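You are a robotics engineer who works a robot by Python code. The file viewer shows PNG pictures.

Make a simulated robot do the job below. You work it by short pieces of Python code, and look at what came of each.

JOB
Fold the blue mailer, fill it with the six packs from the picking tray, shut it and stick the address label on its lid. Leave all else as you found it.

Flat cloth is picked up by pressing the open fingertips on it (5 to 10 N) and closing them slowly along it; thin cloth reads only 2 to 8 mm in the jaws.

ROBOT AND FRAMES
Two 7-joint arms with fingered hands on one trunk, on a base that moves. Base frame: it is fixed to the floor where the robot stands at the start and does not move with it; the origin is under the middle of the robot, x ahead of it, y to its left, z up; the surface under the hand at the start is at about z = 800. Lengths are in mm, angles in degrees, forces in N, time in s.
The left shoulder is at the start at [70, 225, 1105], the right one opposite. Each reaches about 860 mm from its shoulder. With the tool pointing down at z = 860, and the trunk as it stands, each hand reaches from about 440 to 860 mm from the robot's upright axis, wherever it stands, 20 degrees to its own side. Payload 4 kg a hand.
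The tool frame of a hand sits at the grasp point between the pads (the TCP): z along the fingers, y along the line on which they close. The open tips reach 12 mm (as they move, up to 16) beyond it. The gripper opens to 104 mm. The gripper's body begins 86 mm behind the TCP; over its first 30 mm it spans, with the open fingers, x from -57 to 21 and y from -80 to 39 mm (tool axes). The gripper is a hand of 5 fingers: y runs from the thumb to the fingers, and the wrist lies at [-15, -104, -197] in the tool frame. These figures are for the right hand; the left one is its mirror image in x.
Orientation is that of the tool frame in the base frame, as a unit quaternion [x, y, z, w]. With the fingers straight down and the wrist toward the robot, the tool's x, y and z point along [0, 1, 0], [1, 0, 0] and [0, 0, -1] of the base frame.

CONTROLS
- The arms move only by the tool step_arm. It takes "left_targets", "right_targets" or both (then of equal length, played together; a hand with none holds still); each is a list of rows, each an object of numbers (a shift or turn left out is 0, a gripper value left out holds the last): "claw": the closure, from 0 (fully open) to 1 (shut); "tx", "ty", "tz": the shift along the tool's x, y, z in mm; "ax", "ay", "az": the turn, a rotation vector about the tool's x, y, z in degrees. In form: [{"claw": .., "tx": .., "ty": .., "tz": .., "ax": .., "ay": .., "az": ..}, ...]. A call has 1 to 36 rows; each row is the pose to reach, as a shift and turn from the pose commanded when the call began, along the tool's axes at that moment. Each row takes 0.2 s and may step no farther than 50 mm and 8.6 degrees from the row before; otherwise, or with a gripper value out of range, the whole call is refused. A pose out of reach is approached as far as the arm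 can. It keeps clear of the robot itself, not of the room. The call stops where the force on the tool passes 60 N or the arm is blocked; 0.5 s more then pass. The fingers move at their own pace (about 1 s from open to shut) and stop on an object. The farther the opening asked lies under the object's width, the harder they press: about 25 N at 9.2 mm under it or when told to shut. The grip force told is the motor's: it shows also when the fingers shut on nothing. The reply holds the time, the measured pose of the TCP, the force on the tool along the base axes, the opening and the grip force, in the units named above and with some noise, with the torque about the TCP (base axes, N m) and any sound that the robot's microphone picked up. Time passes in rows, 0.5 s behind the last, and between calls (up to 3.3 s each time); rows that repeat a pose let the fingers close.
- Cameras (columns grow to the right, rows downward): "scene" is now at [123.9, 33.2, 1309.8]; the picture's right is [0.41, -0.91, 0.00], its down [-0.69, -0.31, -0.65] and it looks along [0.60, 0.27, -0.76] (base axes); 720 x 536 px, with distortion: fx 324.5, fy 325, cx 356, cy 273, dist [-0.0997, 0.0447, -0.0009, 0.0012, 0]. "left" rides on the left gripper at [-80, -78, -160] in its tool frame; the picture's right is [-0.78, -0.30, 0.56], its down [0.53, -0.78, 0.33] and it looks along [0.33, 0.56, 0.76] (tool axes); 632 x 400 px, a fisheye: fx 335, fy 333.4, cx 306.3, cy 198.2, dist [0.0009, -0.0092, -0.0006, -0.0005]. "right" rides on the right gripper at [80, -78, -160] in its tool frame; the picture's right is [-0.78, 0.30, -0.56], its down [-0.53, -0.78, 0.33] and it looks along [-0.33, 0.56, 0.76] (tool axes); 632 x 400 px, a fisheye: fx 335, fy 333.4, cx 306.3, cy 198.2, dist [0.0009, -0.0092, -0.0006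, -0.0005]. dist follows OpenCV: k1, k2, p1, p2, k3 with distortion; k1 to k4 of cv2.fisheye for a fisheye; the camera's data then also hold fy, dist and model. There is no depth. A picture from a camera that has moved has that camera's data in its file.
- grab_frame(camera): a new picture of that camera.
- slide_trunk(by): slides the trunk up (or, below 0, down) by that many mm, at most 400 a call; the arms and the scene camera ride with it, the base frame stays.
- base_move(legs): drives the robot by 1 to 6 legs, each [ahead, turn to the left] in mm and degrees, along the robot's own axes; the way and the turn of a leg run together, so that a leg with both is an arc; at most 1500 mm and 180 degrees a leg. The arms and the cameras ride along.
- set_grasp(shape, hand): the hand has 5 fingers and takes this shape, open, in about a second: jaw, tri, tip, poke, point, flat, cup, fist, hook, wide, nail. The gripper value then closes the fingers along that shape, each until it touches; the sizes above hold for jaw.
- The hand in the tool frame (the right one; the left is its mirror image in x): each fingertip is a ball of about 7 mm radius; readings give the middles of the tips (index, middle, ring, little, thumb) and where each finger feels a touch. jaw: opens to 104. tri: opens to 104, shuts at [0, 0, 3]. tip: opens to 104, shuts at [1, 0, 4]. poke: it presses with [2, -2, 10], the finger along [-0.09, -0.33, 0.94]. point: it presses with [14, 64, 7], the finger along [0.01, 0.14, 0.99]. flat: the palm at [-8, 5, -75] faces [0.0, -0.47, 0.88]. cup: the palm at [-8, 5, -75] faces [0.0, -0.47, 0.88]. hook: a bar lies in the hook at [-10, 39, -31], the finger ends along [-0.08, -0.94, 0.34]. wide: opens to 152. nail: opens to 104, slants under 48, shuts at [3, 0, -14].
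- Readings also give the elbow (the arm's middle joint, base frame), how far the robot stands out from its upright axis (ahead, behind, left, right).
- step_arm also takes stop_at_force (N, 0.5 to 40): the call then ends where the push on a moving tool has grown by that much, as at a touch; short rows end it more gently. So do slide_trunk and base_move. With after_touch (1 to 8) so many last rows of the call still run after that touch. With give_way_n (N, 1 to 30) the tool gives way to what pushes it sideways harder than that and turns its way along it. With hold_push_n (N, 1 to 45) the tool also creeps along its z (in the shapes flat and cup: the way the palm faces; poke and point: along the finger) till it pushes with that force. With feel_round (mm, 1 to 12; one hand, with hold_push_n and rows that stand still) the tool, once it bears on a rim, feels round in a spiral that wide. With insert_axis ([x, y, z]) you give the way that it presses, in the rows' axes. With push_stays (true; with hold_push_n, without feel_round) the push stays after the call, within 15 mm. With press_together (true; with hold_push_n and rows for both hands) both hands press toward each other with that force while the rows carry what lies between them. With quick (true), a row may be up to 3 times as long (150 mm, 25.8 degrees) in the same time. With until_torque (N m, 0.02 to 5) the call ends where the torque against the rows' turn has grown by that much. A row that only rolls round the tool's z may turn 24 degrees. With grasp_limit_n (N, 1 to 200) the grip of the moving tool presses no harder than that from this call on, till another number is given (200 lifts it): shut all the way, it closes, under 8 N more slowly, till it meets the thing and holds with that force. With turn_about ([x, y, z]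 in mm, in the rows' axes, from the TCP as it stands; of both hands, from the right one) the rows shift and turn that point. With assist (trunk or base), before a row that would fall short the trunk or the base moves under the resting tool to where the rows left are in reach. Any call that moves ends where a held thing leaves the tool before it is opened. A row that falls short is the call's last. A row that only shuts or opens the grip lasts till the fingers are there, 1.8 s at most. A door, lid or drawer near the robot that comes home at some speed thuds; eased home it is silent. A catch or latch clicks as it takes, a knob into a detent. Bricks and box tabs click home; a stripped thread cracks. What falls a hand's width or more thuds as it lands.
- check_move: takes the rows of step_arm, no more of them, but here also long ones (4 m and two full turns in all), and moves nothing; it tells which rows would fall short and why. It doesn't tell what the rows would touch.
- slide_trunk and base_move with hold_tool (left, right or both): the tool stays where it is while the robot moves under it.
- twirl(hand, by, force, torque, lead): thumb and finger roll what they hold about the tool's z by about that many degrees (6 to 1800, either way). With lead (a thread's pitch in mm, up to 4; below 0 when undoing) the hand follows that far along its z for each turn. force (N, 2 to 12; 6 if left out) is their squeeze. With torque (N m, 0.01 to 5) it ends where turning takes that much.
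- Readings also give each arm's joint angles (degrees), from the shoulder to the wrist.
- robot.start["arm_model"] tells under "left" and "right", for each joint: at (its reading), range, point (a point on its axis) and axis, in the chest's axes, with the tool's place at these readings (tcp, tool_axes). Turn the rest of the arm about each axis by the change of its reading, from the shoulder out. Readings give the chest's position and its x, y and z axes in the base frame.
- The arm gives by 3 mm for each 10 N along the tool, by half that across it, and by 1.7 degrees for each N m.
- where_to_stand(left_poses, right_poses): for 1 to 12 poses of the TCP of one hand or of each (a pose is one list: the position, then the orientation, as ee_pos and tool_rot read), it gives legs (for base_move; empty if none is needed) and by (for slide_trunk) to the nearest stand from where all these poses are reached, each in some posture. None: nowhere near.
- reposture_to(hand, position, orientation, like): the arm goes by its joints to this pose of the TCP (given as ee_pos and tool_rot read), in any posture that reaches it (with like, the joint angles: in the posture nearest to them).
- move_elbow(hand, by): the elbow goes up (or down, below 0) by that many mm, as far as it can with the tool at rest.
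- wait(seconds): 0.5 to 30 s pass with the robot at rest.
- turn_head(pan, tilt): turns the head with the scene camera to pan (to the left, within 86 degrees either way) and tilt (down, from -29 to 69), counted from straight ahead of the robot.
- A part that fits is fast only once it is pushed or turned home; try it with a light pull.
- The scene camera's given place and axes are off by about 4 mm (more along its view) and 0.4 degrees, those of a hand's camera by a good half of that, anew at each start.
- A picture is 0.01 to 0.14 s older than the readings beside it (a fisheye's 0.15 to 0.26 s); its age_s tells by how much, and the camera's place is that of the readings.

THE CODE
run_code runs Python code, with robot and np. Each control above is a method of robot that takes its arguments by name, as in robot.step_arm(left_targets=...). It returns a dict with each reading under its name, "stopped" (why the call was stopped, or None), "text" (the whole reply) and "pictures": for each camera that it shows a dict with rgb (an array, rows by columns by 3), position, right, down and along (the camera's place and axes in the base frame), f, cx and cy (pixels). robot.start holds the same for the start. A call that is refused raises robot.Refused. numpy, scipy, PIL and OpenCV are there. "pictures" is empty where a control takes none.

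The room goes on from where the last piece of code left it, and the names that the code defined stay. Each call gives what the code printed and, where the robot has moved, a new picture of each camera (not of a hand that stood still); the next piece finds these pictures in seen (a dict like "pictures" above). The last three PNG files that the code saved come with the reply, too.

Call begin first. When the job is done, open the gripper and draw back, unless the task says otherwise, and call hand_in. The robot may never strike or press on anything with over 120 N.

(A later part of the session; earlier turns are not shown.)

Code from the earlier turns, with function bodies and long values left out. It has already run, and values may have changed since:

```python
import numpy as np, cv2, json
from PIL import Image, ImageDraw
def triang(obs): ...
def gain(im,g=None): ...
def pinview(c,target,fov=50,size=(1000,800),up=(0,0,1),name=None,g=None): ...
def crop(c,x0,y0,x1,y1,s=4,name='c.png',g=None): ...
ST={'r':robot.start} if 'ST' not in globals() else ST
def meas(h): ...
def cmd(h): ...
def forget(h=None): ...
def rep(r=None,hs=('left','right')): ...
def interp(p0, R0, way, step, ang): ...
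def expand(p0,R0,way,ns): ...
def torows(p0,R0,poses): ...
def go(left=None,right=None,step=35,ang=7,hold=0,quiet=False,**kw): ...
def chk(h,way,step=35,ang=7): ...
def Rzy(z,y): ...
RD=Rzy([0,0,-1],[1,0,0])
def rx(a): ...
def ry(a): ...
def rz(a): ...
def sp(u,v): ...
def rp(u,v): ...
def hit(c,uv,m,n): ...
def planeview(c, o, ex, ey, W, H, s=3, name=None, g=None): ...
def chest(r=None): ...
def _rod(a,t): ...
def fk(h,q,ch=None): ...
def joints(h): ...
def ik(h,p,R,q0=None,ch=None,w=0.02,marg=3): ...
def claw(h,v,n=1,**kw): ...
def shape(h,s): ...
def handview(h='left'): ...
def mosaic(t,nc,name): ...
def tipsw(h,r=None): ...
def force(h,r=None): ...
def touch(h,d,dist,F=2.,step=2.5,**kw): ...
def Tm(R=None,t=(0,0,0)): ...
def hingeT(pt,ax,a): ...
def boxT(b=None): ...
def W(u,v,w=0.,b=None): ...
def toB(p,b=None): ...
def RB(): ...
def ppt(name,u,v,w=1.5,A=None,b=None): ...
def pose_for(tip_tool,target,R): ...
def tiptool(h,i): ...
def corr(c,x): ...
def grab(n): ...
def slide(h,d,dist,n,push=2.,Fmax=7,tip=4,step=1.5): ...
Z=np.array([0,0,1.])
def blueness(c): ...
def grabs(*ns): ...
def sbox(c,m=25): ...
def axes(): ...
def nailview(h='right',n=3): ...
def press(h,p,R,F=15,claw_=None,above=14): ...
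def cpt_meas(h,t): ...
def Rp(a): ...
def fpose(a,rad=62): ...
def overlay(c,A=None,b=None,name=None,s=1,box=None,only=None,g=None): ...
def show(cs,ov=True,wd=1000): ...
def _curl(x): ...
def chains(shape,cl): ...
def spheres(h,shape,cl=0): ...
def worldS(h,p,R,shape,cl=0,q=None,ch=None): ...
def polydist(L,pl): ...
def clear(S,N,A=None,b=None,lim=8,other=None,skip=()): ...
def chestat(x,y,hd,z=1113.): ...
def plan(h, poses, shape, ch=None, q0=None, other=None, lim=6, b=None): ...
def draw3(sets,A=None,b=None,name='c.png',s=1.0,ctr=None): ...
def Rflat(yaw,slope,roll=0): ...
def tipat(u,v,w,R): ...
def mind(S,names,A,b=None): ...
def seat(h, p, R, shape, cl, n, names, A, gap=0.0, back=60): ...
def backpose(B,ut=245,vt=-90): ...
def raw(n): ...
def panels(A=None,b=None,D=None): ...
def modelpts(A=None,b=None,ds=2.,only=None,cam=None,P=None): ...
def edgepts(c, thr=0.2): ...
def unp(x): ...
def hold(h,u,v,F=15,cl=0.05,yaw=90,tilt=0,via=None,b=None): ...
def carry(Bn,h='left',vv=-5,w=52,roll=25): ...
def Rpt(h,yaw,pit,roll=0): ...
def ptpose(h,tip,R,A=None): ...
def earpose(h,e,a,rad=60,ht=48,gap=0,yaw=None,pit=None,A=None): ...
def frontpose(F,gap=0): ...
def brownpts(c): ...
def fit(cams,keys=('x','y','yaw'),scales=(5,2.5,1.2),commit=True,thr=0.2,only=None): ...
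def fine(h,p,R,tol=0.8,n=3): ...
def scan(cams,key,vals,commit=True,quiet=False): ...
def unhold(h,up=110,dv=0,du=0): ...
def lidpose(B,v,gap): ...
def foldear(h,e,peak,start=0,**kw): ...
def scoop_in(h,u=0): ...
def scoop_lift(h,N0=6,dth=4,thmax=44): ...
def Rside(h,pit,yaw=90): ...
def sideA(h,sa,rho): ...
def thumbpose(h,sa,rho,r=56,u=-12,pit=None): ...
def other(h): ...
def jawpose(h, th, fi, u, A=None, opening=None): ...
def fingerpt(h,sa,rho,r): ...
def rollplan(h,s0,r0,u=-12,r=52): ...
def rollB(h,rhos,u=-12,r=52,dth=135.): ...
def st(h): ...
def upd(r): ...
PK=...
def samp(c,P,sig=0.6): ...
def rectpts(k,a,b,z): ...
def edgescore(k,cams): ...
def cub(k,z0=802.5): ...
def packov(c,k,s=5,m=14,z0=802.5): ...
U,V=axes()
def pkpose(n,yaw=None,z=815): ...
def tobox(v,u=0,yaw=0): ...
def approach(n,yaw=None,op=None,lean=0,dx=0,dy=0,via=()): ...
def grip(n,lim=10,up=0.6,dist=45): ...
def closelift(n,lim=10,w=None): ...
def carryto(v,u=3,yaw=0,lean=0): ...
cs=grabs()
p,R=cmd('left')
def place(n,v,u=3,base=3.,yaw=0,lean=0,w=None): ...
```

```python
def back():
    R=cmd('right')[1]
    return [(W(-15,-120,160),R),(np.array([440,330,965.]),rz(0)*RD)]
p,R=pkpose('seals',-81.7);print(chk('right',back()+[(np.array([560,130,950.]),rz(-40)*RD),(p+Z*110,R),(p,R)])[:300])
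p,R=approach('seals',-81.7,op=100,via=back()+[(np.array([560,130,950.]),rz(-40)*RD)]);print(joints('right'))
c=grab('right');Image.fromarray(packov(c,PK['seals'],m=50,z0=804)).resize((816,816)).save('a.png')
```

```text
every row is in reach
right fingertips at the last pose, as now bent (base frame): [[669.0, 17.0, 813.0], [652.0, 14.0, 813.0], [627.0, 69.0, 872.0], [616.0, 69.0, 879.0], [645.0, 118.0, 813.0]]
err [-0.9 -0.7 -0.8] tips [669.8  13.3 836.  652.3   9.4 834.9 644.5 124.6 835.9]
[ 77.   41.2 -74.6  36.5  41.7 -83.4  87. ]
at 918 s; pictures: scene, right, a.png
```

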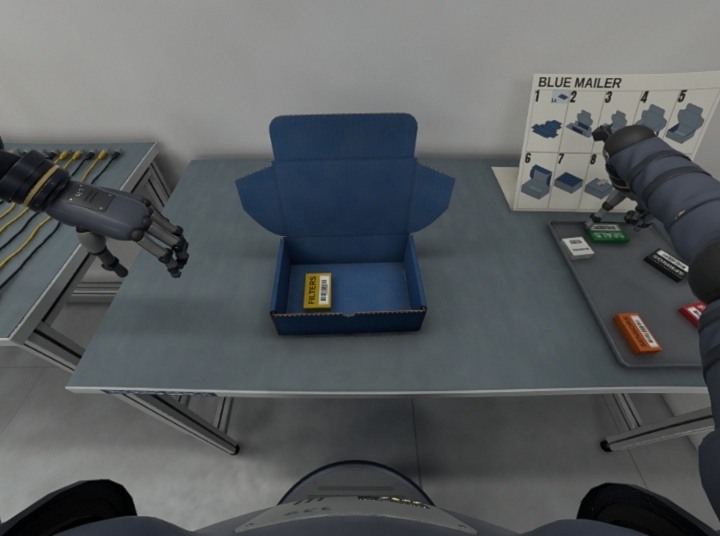

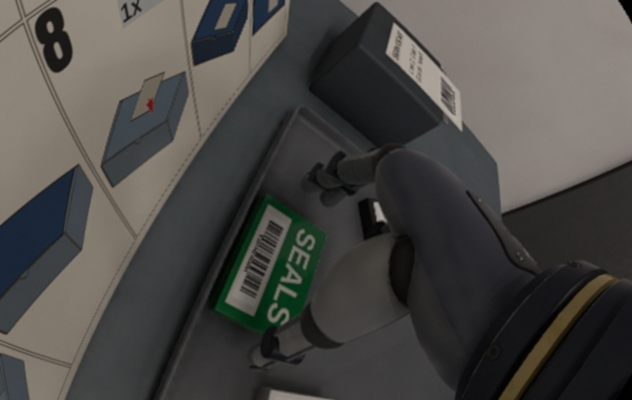

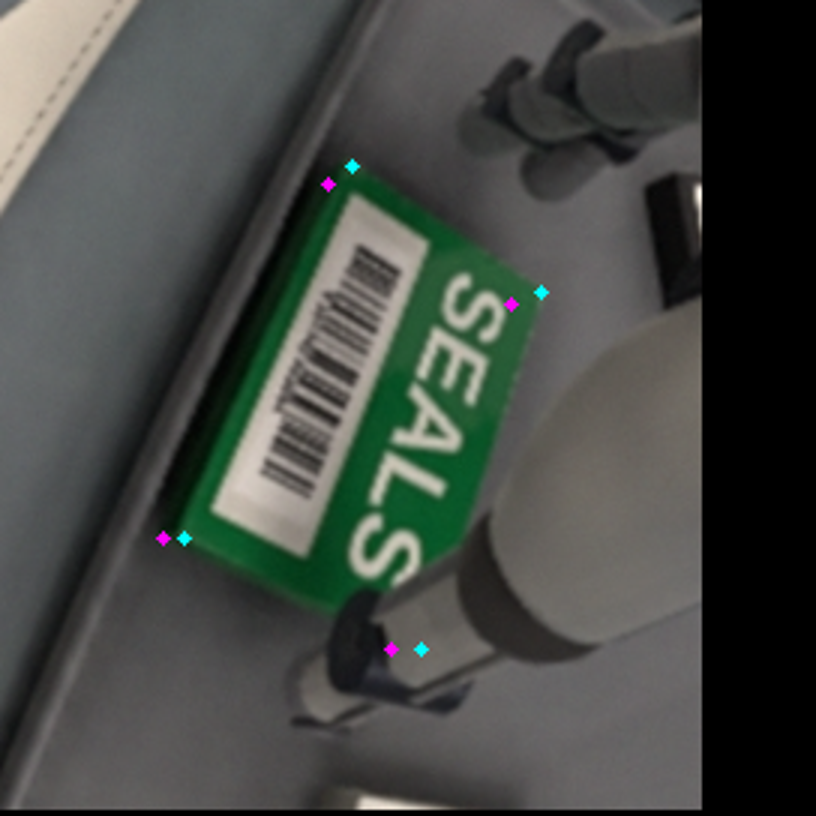

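```python
grip('seals',up=0.3);closelift('seals')
```

```text
t=920.4 stopped=stopped in row 10 (right hand): the force on the tool changed by as much as was asked; the commanded pose now lies on the row's line, as far along as the tool got
  right p=[652.7  65.4 816.1] F=[-0.3  0.   0.8] w=99.1 g=0.2
  | right_touch: [-, [-10.1, 59.2, 11.8], -, -, -]
  | right joints allow a turn about the tool's z of: [10.0, -100.0]
  | stopped in row 10 (right hand): the force on the tool changed by as much as was asked; the commanded pose now lies on the row's line, as far along as the tool got
tips z [813.9 812.8 813.6] [None, [-10.1, 59.2, 11.8], None, None, None]
F [ 0.  -0.3 -0.1] z 816.2
w 82.7 g 9.9 [[8.5, 40.5, 4.1], [-9.0, 42.1, 5.0], None, None, [0.4, -43.2, 2.2]] [0.1 0.  0.2]
w 81.3 g 10.2 [[9.6, 41.2, 3.4], [-9.3, 40.9, 4.4], None, None, [-0.5, -42.6, 2.1]] [ 0.1  0.  -0.1]
at 925 s; pictures: scene, right
```

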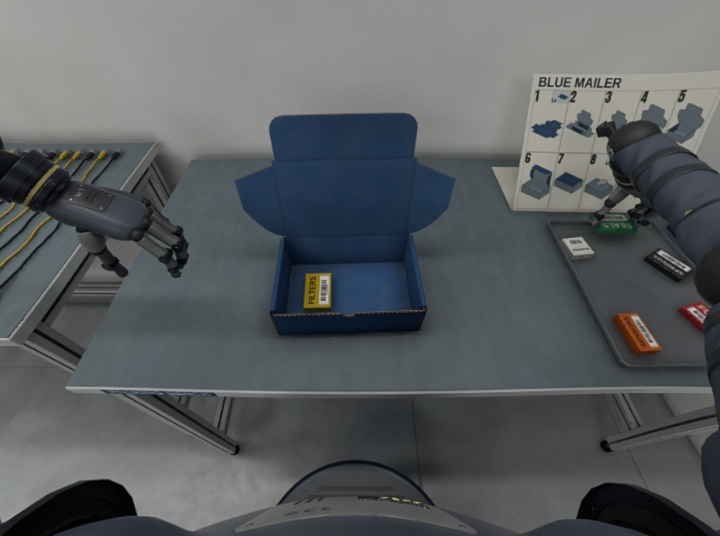

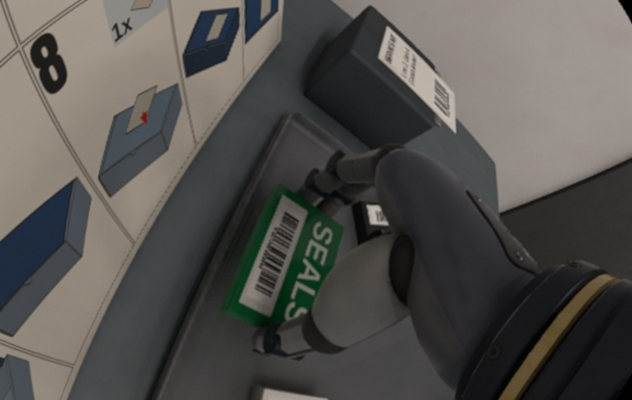

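```python
ca=grab('right');p,R=cmd('right')
go(right=[(np.r_[p[:2],900],R),(np.array([560,130,940.]),rz(-45)*RD)],step=20,ang=5,quiet=True)
cb=grab('right');print(ST['r']['right_gripper_width'])
carryto(0)
cc=grab('right');mosaic([cv2.resize(gain(c['rgb'])[140:390,180:430],None,fx=2,fy=2) for c in (ca,cb,cc)],3,'a.png')
```

```text
81.2
w 81.0 err [ 0.7  2.3 -1.1] [  83.7   18.6  -78.7  115.8   50.7 -100.8   86.2]
at 933 s; pictures: scene, right, a.png
```

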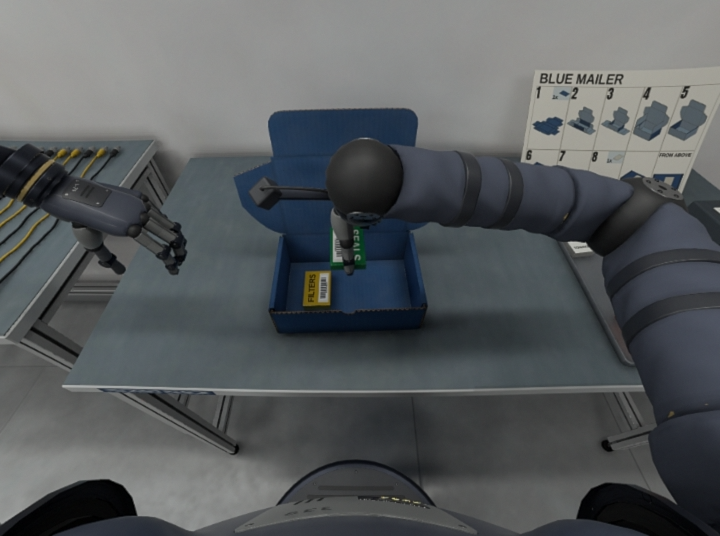

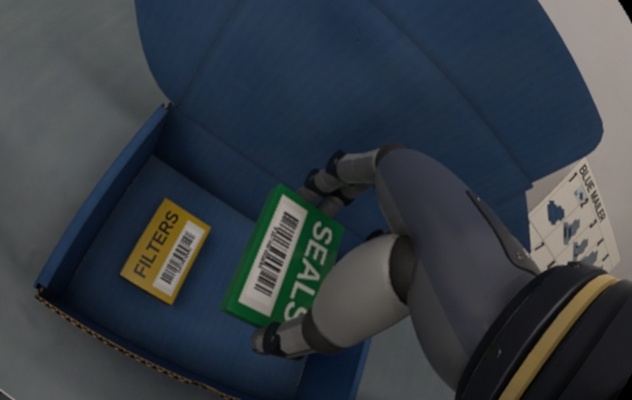

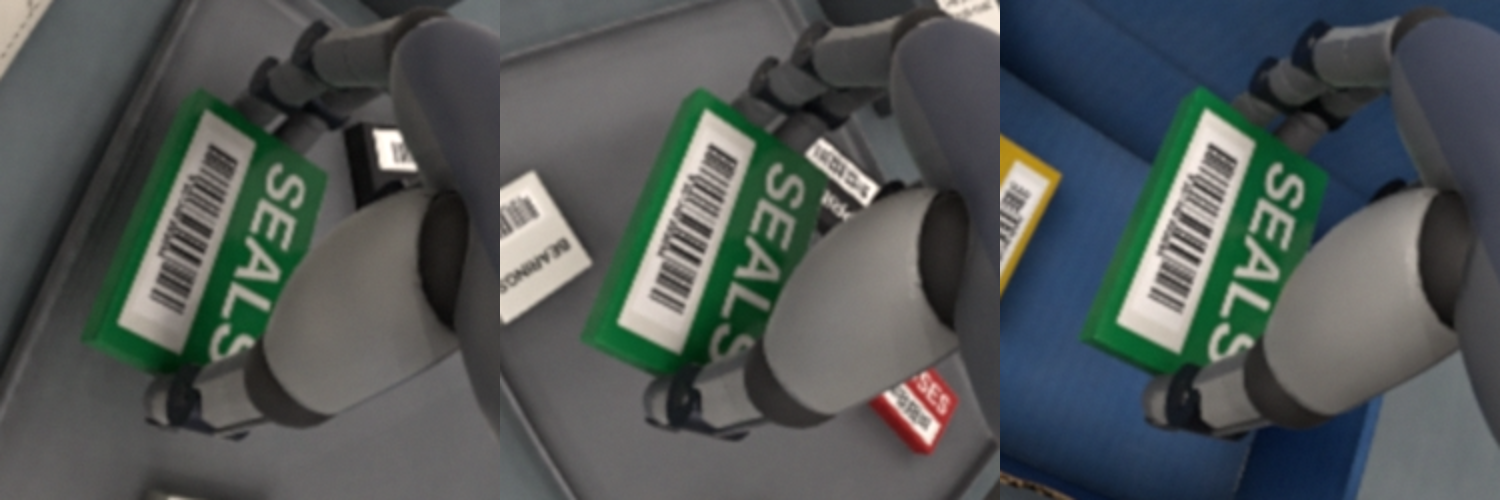

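```python
place('seals',0,w=85);print(chest()[0])
for lean in (-8,8,-14,14):
    p,R=pkpose('springs',38.6);R=R*ry(lean)
    print(lean,R.apply([0,0,1]),chk('right',back()+[(p+Z*110,R),(p,R)])[:200].split('right fingertips')[0])
for yaw in (30,34):
    p,R=pkpose('springs',yaw)
    print(yaw,chk('right',back()+[(p+Z*110,R),(p,R)])[:200].split('right fingertips')[0])
```

```text
t=937.7 stopped=stopped in row 8 (right hand): the force on the tool changed by as much as was asked; the commanded pose now lies on the row's line, as far along as the tool got
  right p=[405.6 635.8 815.8] F=[-0.7  0.3  1. ] w=80.9 g=10.4
  | right_touch: [[9.4, 41.5, 4.2], [-8.7, 41.9, 5.2], -, -, [0.4, -44.0, 2.4]]
  | right joints allow a turn about the tool's z of: [90.0, -240.0]
  | stopped in row 8 (right hand): the force on the tool changed by as much as was asked; the commanded pose now lies on the row's line, as far along as the tool got
touch at [ 4.3  0.1 15.5] expected w 15.200000000000045 w 80.9
94.8 None [-0.2 -0.2  0.3]
[ -66.9  555.2 1106.9]
-8 [ 0.1 -0.1 -1. ] every row is in reach

8 [-0.1  0.1 -1. ] right hand would fall short: row 3, 4 (row 3: the arm is stretched; short by 29.0 mm and 3.0 degrees; no clear posture reaches the last pose from here; it does with the base 200.0 mm ahead and 0.0 to 
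-14 [ 0.2 -0.2 -1. ] every row is in reach

14 [-0.2  0.2 -1. ] right hand would fall short: row 3, 4 (row 3: the arm is stretched; short by 45.0 mm and 5.0 degrees; no clear posture reaches the last pose from here; it does with the base 300.0 mm ahead and 0.0 to 
30 every row is in reach

34 right hand would fall short: row 4 (row 4: the arm is stretched; short by 13.0 mm and 0.0 degrees; the last pose is in reach with the trunk moved by -50.0 mm; with assist the robot looks for a place f
at 942 s; pictures: scene, right
```

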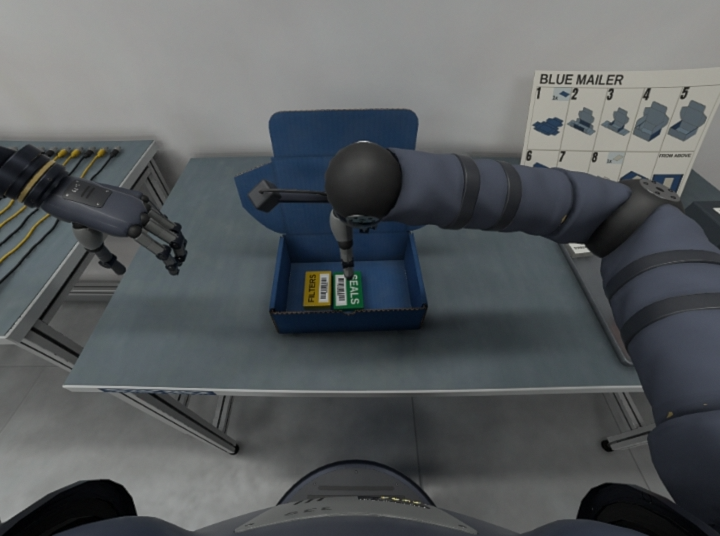

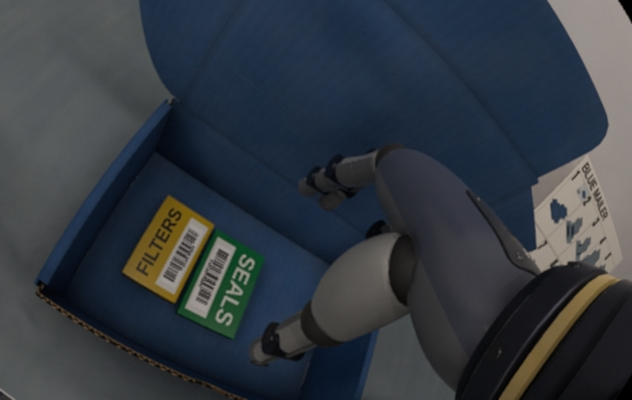

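```python
p,R=approach('springs',38.6,op=85,lean=-8,via=back());print(joints('right'))
c=grab('right');Image.fromarray(packov(c,PK['springs'],m=50,z0=804)).resize((816,816)).save('a.png')
```

```text
err [ 0.5 -0.6 -0.9] tips [598.5   0.1 836.9 610.3 -13.  839.6 527.1 -67.3 837.6]
[ 66.9  66.4 -60.9  32.9 112.1 -67.1 -76.5]
at 950 s; pictures: scene, right, a.png
```

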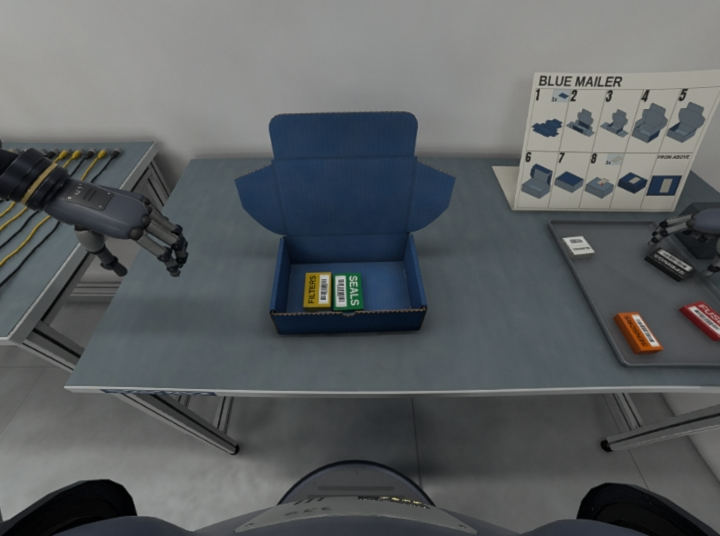

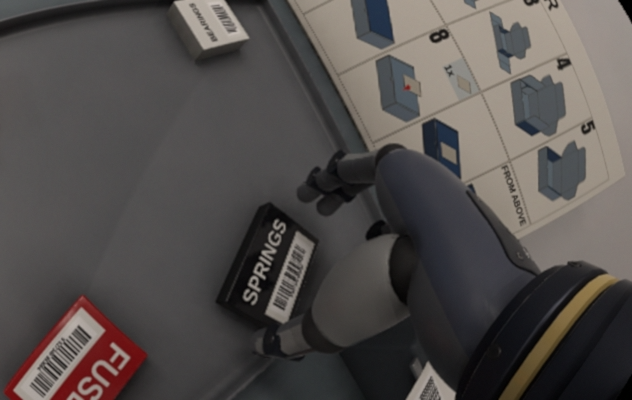

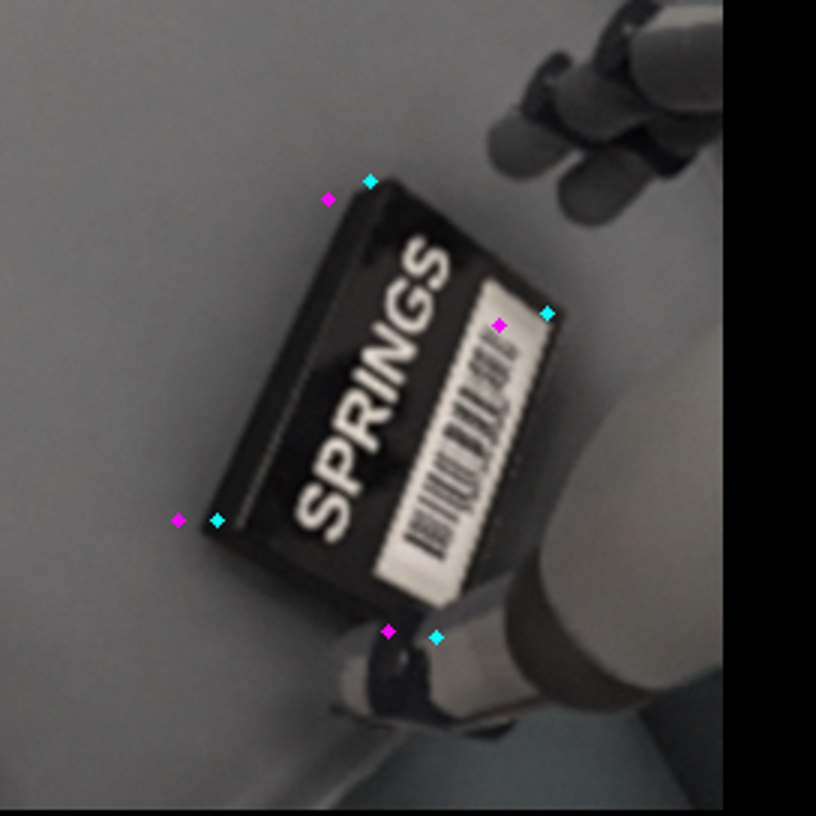

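```python
p,R=cmd('right');d=R.apply([-2.5,-1,0]);d[2]=0;go(right=[(p+d,R)],hold=1,quiet=True)
grip('springs',up=0.3);closelift('springs')
```

```text
t=953.6 stopped=stopped in row 12 (right hand): the force on the tool changed by as much as was asked; the commanded pose now lies on the row's line, as far along as the tool got
  right p=[567.4 -38.7 816.4] F=[-0.9  0.4 -0.1] w=85.6 g=0.1
  | right_touch: [[13.5, 53.9, 11.1], -, -, -, -]
  | right joints allow a turn about the tool's z of: [40.0, 0.0]
  | stopped in row 12 (right hand): the force on the tool changed by as much as was asked; the commanded pose now lies on the row's line, as far along as the tool got
tips z [811.5 814.2 812. ] [[13.5, 53.9, 11.1], None, None, None, None]
F [ 0.1 -0.3  1.4] z 815.4
w 72.4 g 10.4 [[9.6, 41.8, 7.7], [-8.2, 37.2, 3.4], None, None, [0.1, -38.3, 3.0]] [ 0.  -0.2  1.8]
w 72.4 g 10.2 [[8.9, 37.3, 4.1], [-8.7, 37.2, 4.1], None, None, [-0.1, -37.9, 2.4]] [ 0.1  0.2 -0.3]
at 957 s; pictures: scene, right
```

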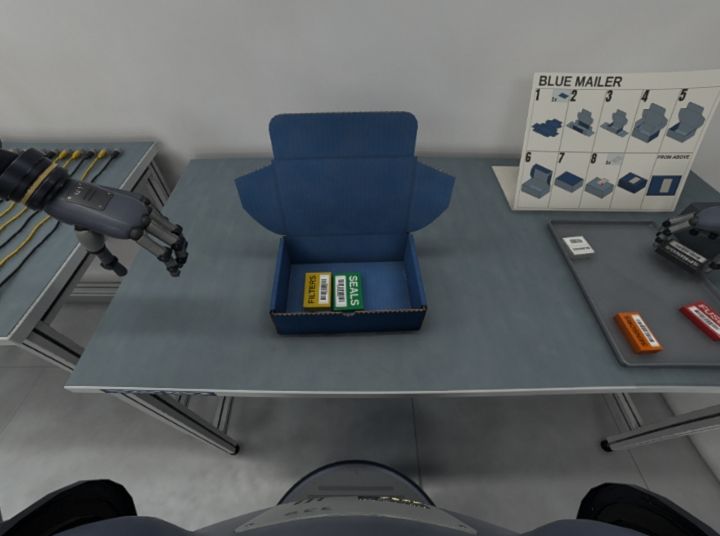

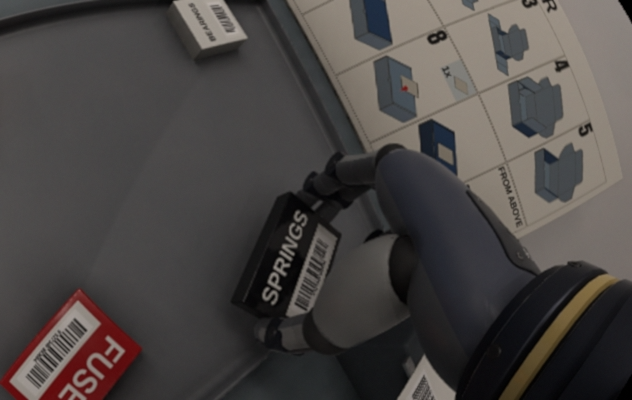

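```python
if carryto(-57,lean=-8):
    ok=place('springs',-57,lean=-8,w=75)
    cin=grab('right');Image.fromarray(gain(cin['rgb'])).resize((1264,800),Image.LANCZOS).save('b.png')
    if ok:
        p,R=approach('sensors',op=91,via=back());print(joints('right'))
        c=grab('right');Image.fromarray(packov(c,PK['sensors'],m=50,z0=804)).resize((600,600)).save('a.png')
```

```text
w 71.8 err [ 1.7 -0.5  3. ] [  85.2   23.8  -82.4  118.7   51.  -103.4   82. ]
t=970.1 stopped=stopped in row 9 (right hand): the force on the tool changed by as much as was asked; the commanded pose now lies on the row's line, as far along as the tool got
  right p=[414.9 579.4 815.4] F=[ 0.5 -1.2  0. ] w=71.2 g=9.4
  | right_touch: [[8.8, 38.9, 5.7], [-9.3, 37.1, 4.1], -, -, [0.4, -38.1, 2.8]]
  | right joints allow a turn about the tool's z of: [90.0, -240.0]
  | stopped in row 9 (right hand): the force on the tool changed by as much as was asked; the commanded pose now lies on the row's line, as far along as the tool got
touch at [  3.1 -57.1  15.1] expected w 16.5 w 71.2
83.9 None [ 0.  -0.1  0.1]
err [0.8 1.2 2.1] tips [431.5 120.  840.1 435.1 103.5 840.7 328.9  90.8 842.1]
[ 75.3 108.7 -93.2 114.5  84.9 -35.8   3.8]
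at 981 s; pictures: scene, right, b.png, a.png
```

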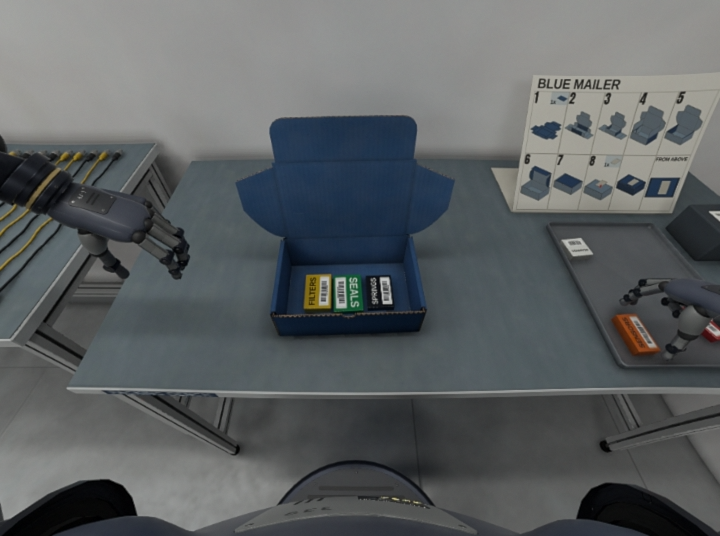

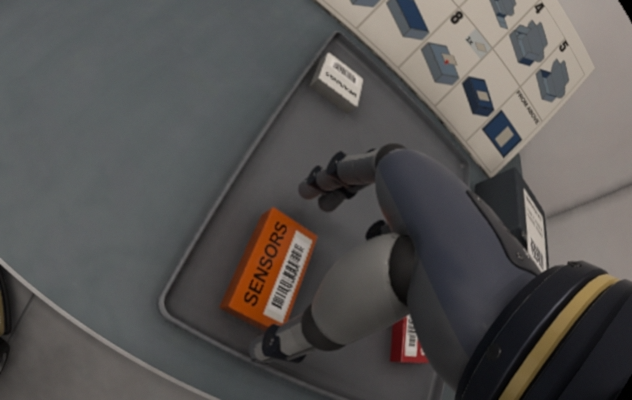

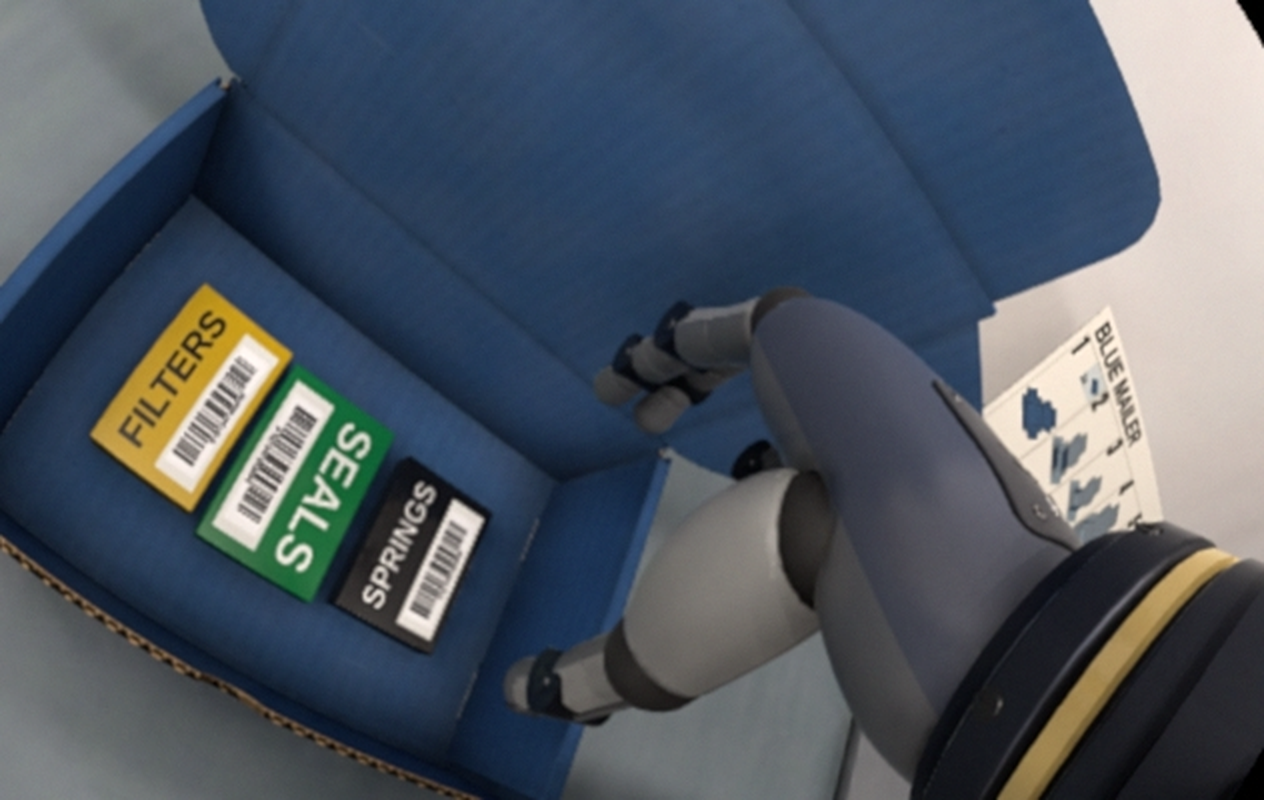

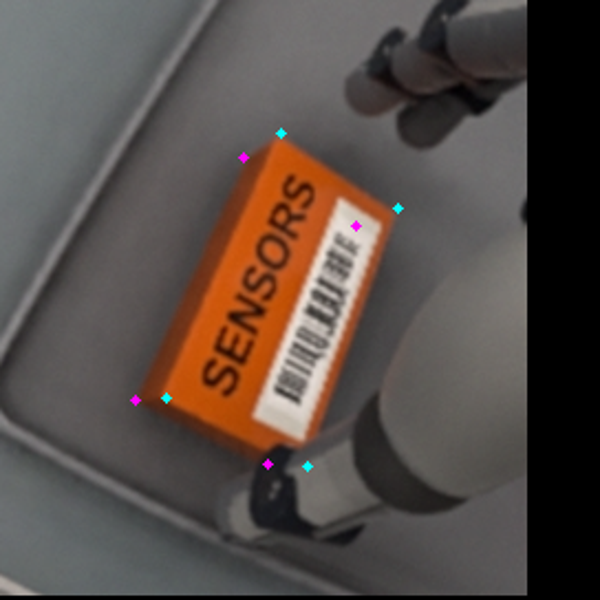

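```python
p,R=cmd('right');pp,Rr=pkpose('sensors',101.5)
via=[(p+Z*60,R)]
t=chk('right',via+[(pp+Z*100,rz(55)*RD),(pp+Z*100,Rr),(pp,Rr),(pp+Z*120,Rr),(np.array([420,330,965.]),Rr),(W(-15,-120,160),RB()*rz(90)*RD),(W(3,0,135),RB()*rz(90)*RD),(W(3,0,27),RB()*rz(90)*RD)]);print(t[:300])
if 'every row' in t:
    p,R=approach('sensors',101.5,op=56,via=via+[(pp+Z*100,rz(55)*RD)]);print(joints('right'))
    c=grab('right');Image.fromarray(packov(c,PK['sensors'],m=50,z0=804)).resize((600,600)).save('a.png')
```

```text
every row is in reach
right fingertips at the last pose, as now bent (base frame): [[387.0, 684.0, 824.0], [403.0, 688.0, 824.0], [430.0, 632.0, 884.0], [441.0, 633.0, 890.0], [414.0, 581.0, 825.0]]
err [-0.2 -0.2 -0.4] tips [367.8 135.9 843.3 384.7 139.6 843.7 389.3  67.6 844. ]
[  74.3   86.5  -86.3   79.1  127.9  -87.4 -106.1]
at 986 s; pictures: scene, right, a.png
```

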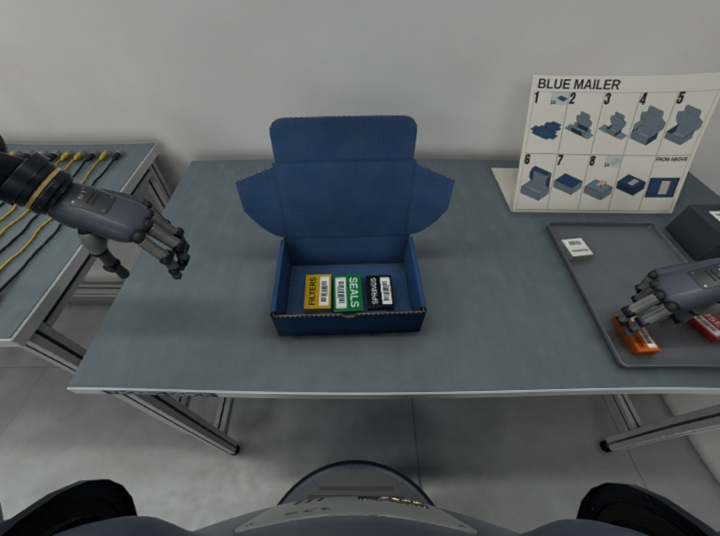

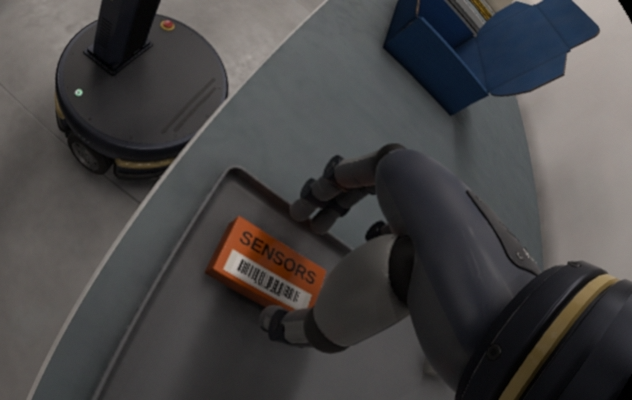

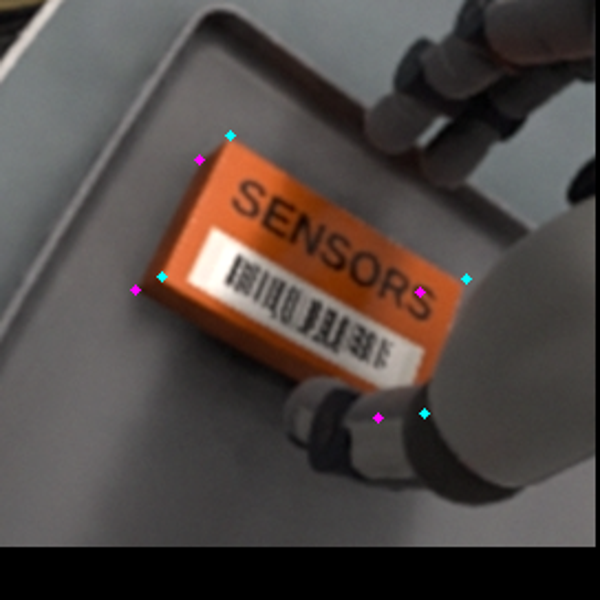

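```python
claw('right',1-50/104,n=2)
p,R=cmd('right');r=go(right=[(p-Z*(meas('right')[0][2]-819),R)],step=3,stop_at_force=2,quiet=True);st('right')
if not r['stopped']:
    closelift('sensors',w=39)
    if 30<ST['r']['right_gripper_width']<45:
        p,R=cmd('right');Rb=RB()*rz(90)*RD
        go(right=[(np.r_[p[:2],940],R),(np.array([420,330,965.]),Rb),(W(-15,-120,160),Rb),(W(3,0,135),Rb)],step=25,ang=5,hold=2,quiet=True)
        print(ST['r']['right_gripper_width'])
        plan('right',[(W(3,0,30),Rb,.5)],'tri',other=other('right'),lim=20)
```

```text
[-124.3 -487.9   13.  -106.4 -487.7   12.7 -114.9 -551.3   13.8] F [-0.3 -0.1  0. ] touch [] w 50.0 g 0.1 None []
w 35.7 g 9.8 [[9.3, 21.4, 3.3], [-8.5, 19.7, 4.3], None, None, [-0.4, -18.9, 3.1]] [ 0.1 -0.1 -0.1]
w 35.7 g 9.7 [[9.1, 21.5, 4.2], [-9.4, 19.8, 3.9], None, None, [0.4, -18.7, 3.2]] [ 0.1  0.1 -0.7]
35.4
[404, 635, 830] [79, 29, -90, 96, 98, -53, -32]  base:idx3=16 base:mid3=16 base:thb3=16 table:idx3=19 table:mid3=19 table:thb3=19
at 999 s; pictures: scene, right
```

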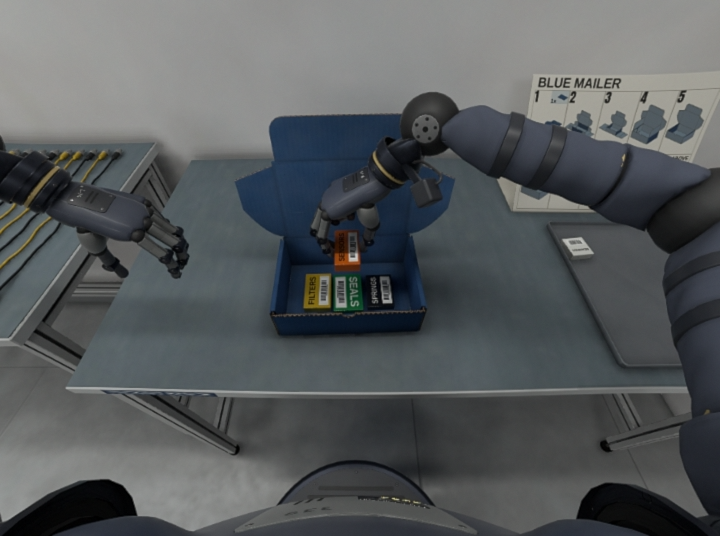

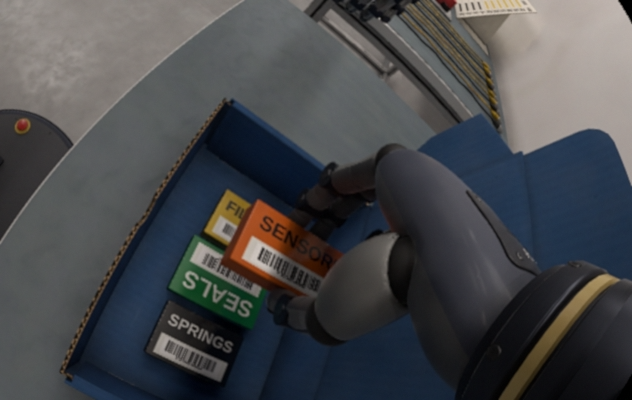

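```python
ok=place('sensors',0,base=15,yaw=90,w=38)
if ok:
    R=cmd('right')[1];via=[(W(-15,-120,160),R),(np.array([440,330,965.]),rz(50)*RD)]
    p,R=approach('fuses',op=86,via=via);print(joints('right'))
    c=grab('right');Image.fromarray(packov(c,PK['fuses'],m=50,z0=804)).resize((600,600)).save('a.png')
```

```text
t=1004.2 stopped=stopped in row 8 (right hand): the force on the tool changed by as much as was asked; the commanded pose now lies on the row's line, as far along as the tool got
  right p=[403.9 636.5 829.2] F=[-0.1 -0.3  0.4] w=35.2 g=10.1
  | right_touch: [[8.3, 21.1, 3.6], [-9.4, 19.3, 3.7], -, -, [0.0, -20.0, 3.3]]
  | right joints allow a turn about the tool's z of: [180.0, -150.0]
  | stopped in row 8 (right hand): the force on the tool changed by as much as was asked; the commanded pose now lies on the row's line, as far along as the tool got
touch at [ 2.8  1.1 28.9] expected w 28.200000000000045 w 35.2
46.4 None [-0.   0.1  0.4]
err [-0.9 -0.6 -0.6] tips [473.4 -13.3 835.1 480.2 -29.6 835.1 385.3 -63.1 836.1]
[ 74.6  96.  -91.5  71.  129.  -50.5 -58.3]
at 1017 s; pictures: scene, right, a.png
```

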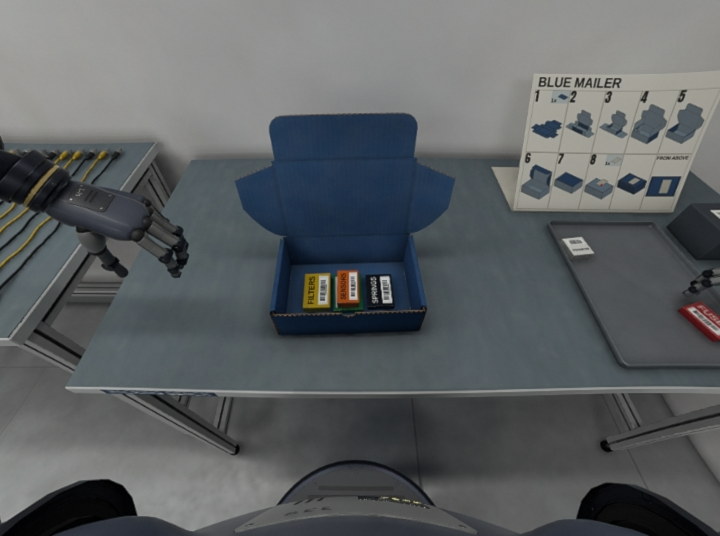

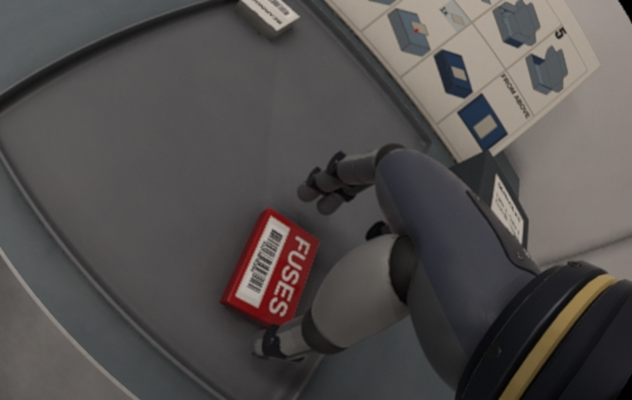

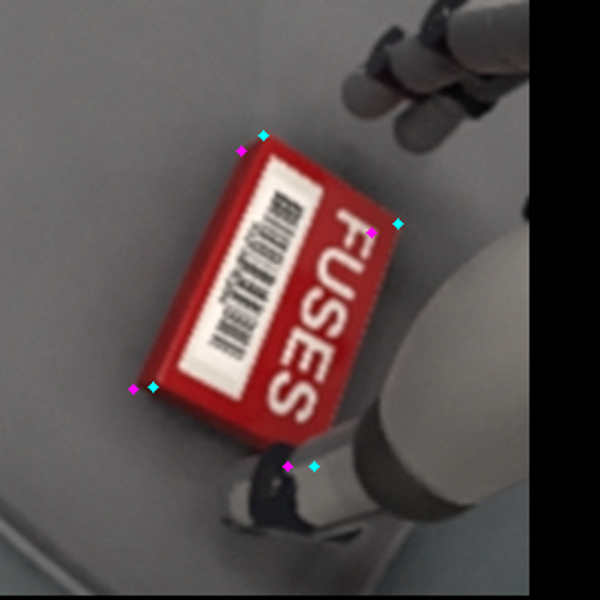

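```python
grip('fuses',up=0.4);closelift('fuses')
if 60<ST['r']['right_gripper_width']<76 and carryto(58):
    if ST['r']['right_gripper_width']>60: ok=place('fuses',58,base=19.5,w=71)
```

```text
t=1019.5 stopped=stopped in row 11 (right hand): the force on the tool changed by as much as was asked; the commanded pose now lies on the row's line, as far along as the tool got
  right p=[431.7 -41.4 815.9] F=[ 0.4 -1.   0.5] w=87.4 g=0.0
  | right_touch: [-, [-11.9, 51.7, 12.0], -, -, -]
  | right joints allow a turn about the tool's z of: [20.0, -60.0]
  | stopped in row 11 (right hand): the force on the tool changed by as much as was asked; the commanded pose now lies on the row's line, as far along as the tool got
tips z [812.  812.  812.8] [None, [-11.9, 51.7, 12.0], None, None, None]
F [-0.2  0.2 -0.4] z 817.6
w 65.1 g 10.5 [[8.7, 34.9, 4.2], [-8.7, 34.6, 3.3], None, None, [-0.1, -35.2, 2.9]] [-0.  -0.1 -0.1]
w 65.1 g 10.0 [[8.4, 34.6, 3.8], [-7.9, 34.1, 4.5], None, None, [-0.5, -35.3, 2.4]] [-0.1  0.  -0.3]
w 64.6 err [-0.4  2.1 -2. ] [ 88.1   9.1 -84.  107.8  52.7 -98.3  91.2]
t=1037.7 stopped=stopped in row 10 (right hand): the force on the tool changed by as much as was asked; the commanded pose now lies on the row's line, as far along as the tool got
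  right p=[392.  693.9 831.6] F=[ 0.1 -1.   1. ] w=65.8 g=10.0
  | right_touch: [[8.5, 35.4, 3.6], [-8.9, 33.6, 3.9], -, -, [-0.6, -35.9, 3.1]]
  | right joints allow a turn about the tool's z of: [90.0, -230.0]
  | stopped in row 10 (right hand): the force on the tool changed by as much as was asked; the commanded pose now lies on the row's line, as far along as the tool got
touch at [ 1.6 59.7 31.3] expected w 33.10000000000002 w 65.8
81.1 None [-0.3 -0.1  0.4]
at 1041 s; pictures: scene, right
```

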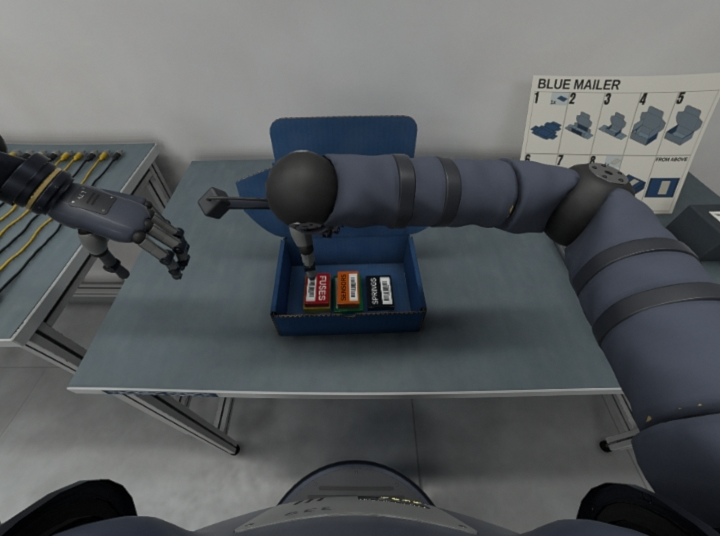

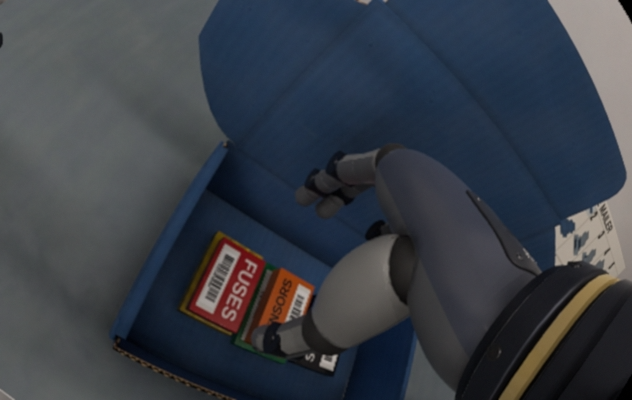

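```python
p,R=approach('bearings',op=66,via=back());print(joints('right'))
c=grab('right');Image.fromarray(packov(c,PK['bearings'],m=50,z0=804)).resize((600,600)).save('a.png')
```

```text
err [ 0.5 -1.2 -0.9] tips [625.8 173.3 839.3 631.1 156.6 838.9 549.2 143.5 840.7]
[ 69.5  71.8 -75.8  78.9  86.1 -46.6  -1.6]
at 1049 s; pictures: scene, right, a.png
```

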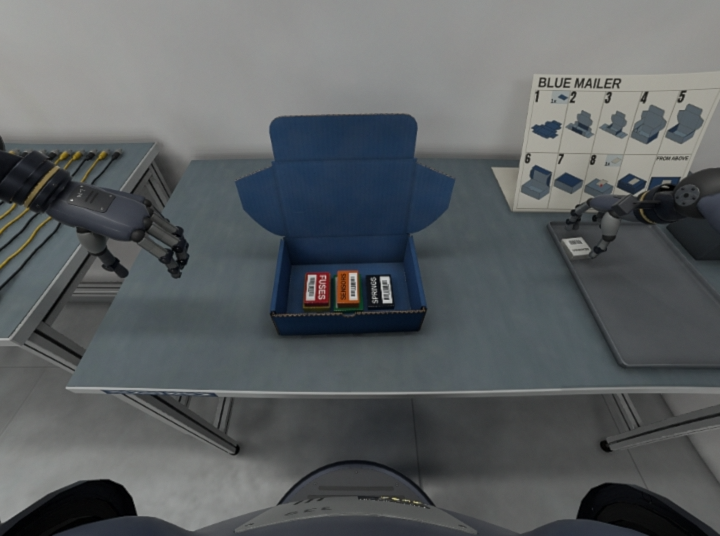

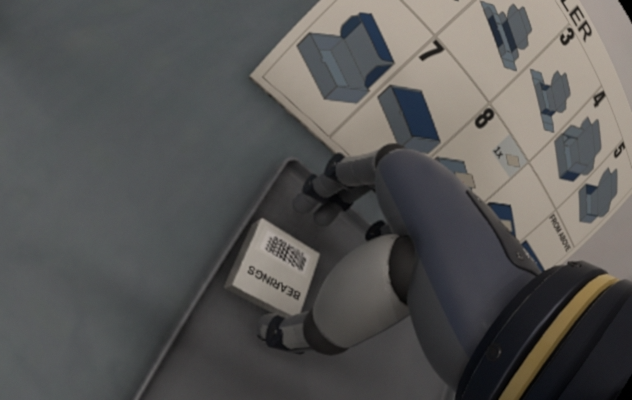

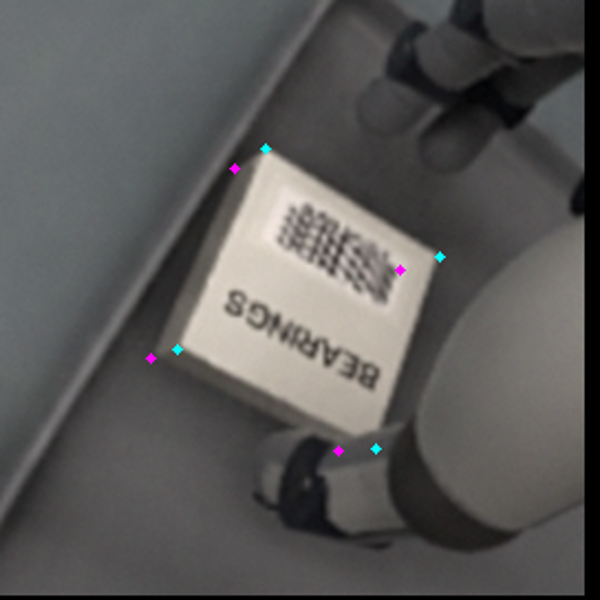

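```python
p,R=cmd('right');go(right=[(p+R.apply([-1.5,0,0]),R)],quiet=True)
pf=grip('bearings',up=0.6)
if pf[2]<818:
    closelift('bearings')
    if 42<ST['r']['right_gripper_width']<55 and carryto(-57):
        if ST['r']['right_gripper_width']>40: ok=place('bearings',-57,base=18,w=51)
```

```text
t=1052.4 stopped=stopped in row 13 (right hand): the force on the tool changed by as much as was asked; the commanded pose now lies on the row's line, as far along as the tool got
  right p=[586.5 154.3 816.4] F=[0.1 0.3 0. ] w=67.4 g=0.1
  | right_touch: [-, [-12.5, 40.2, 11.5], -, -, -]
  | right joints allow a turn about the tool's z of: [150.0, -70.0]
  | stopped in row 13 (right hand): the force on the tool changed by as much as was asked; the commanded pose now lies on the row's line, as far along as the tool got
tips z [812.3 813.  813.6] [None, [-12.5, 40.2, 11.5], None, None, None]
F [0.3 0.3 0.8] z 816.4
w 44.8 g 10.3 [[7.9, 22.8, 4.4], [-8.9, 23.5, 4.2], None, None, [0.5, -27.0, 3.1]] [-0.   0.1  0.4]
w 44.4 g 9.9 [[9.1, 22.9, 4.4], [-9.6, 23.1, 4.0], None, None, [0.9, -27.6, 2.6]] [ 0.1  0.3 -0.6]
w 43.9 err [-0.   0.6  0.9] [ 83.8  29.2 -79.8 121.5  51.8 -96.7  83.7]
t=1068.1 stopped=stopped in row 9 (right hand): the force on the tool changed by as much as was asked; the commanded pose now lies on the row's line, as far along as the tool got
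  right p=[414.8 580.1 829.9] F=[-0.1  0.1  1. ] w=43.5 g=9.9
  | right_touch: [[7.7, 23.0, 4.2], [-9.3, 22.4, 4.1], -, -, [0.3, -27.0, 3.2]]
  | right joints allow a turn about the tool's z of: [90.0, -240.0]
  | stopped in row 9 (right hand): the force on the tool changed by as much as was asked; the commanded pose now lies on the row's line, as far along as the tool got
touch at [  3.2 -56.4  29.6] expected w 30.100000000000023 w 43.5
60.7 None [-0.2 -0.3  0.5]
at 1072 s; pictures: scene, right
```

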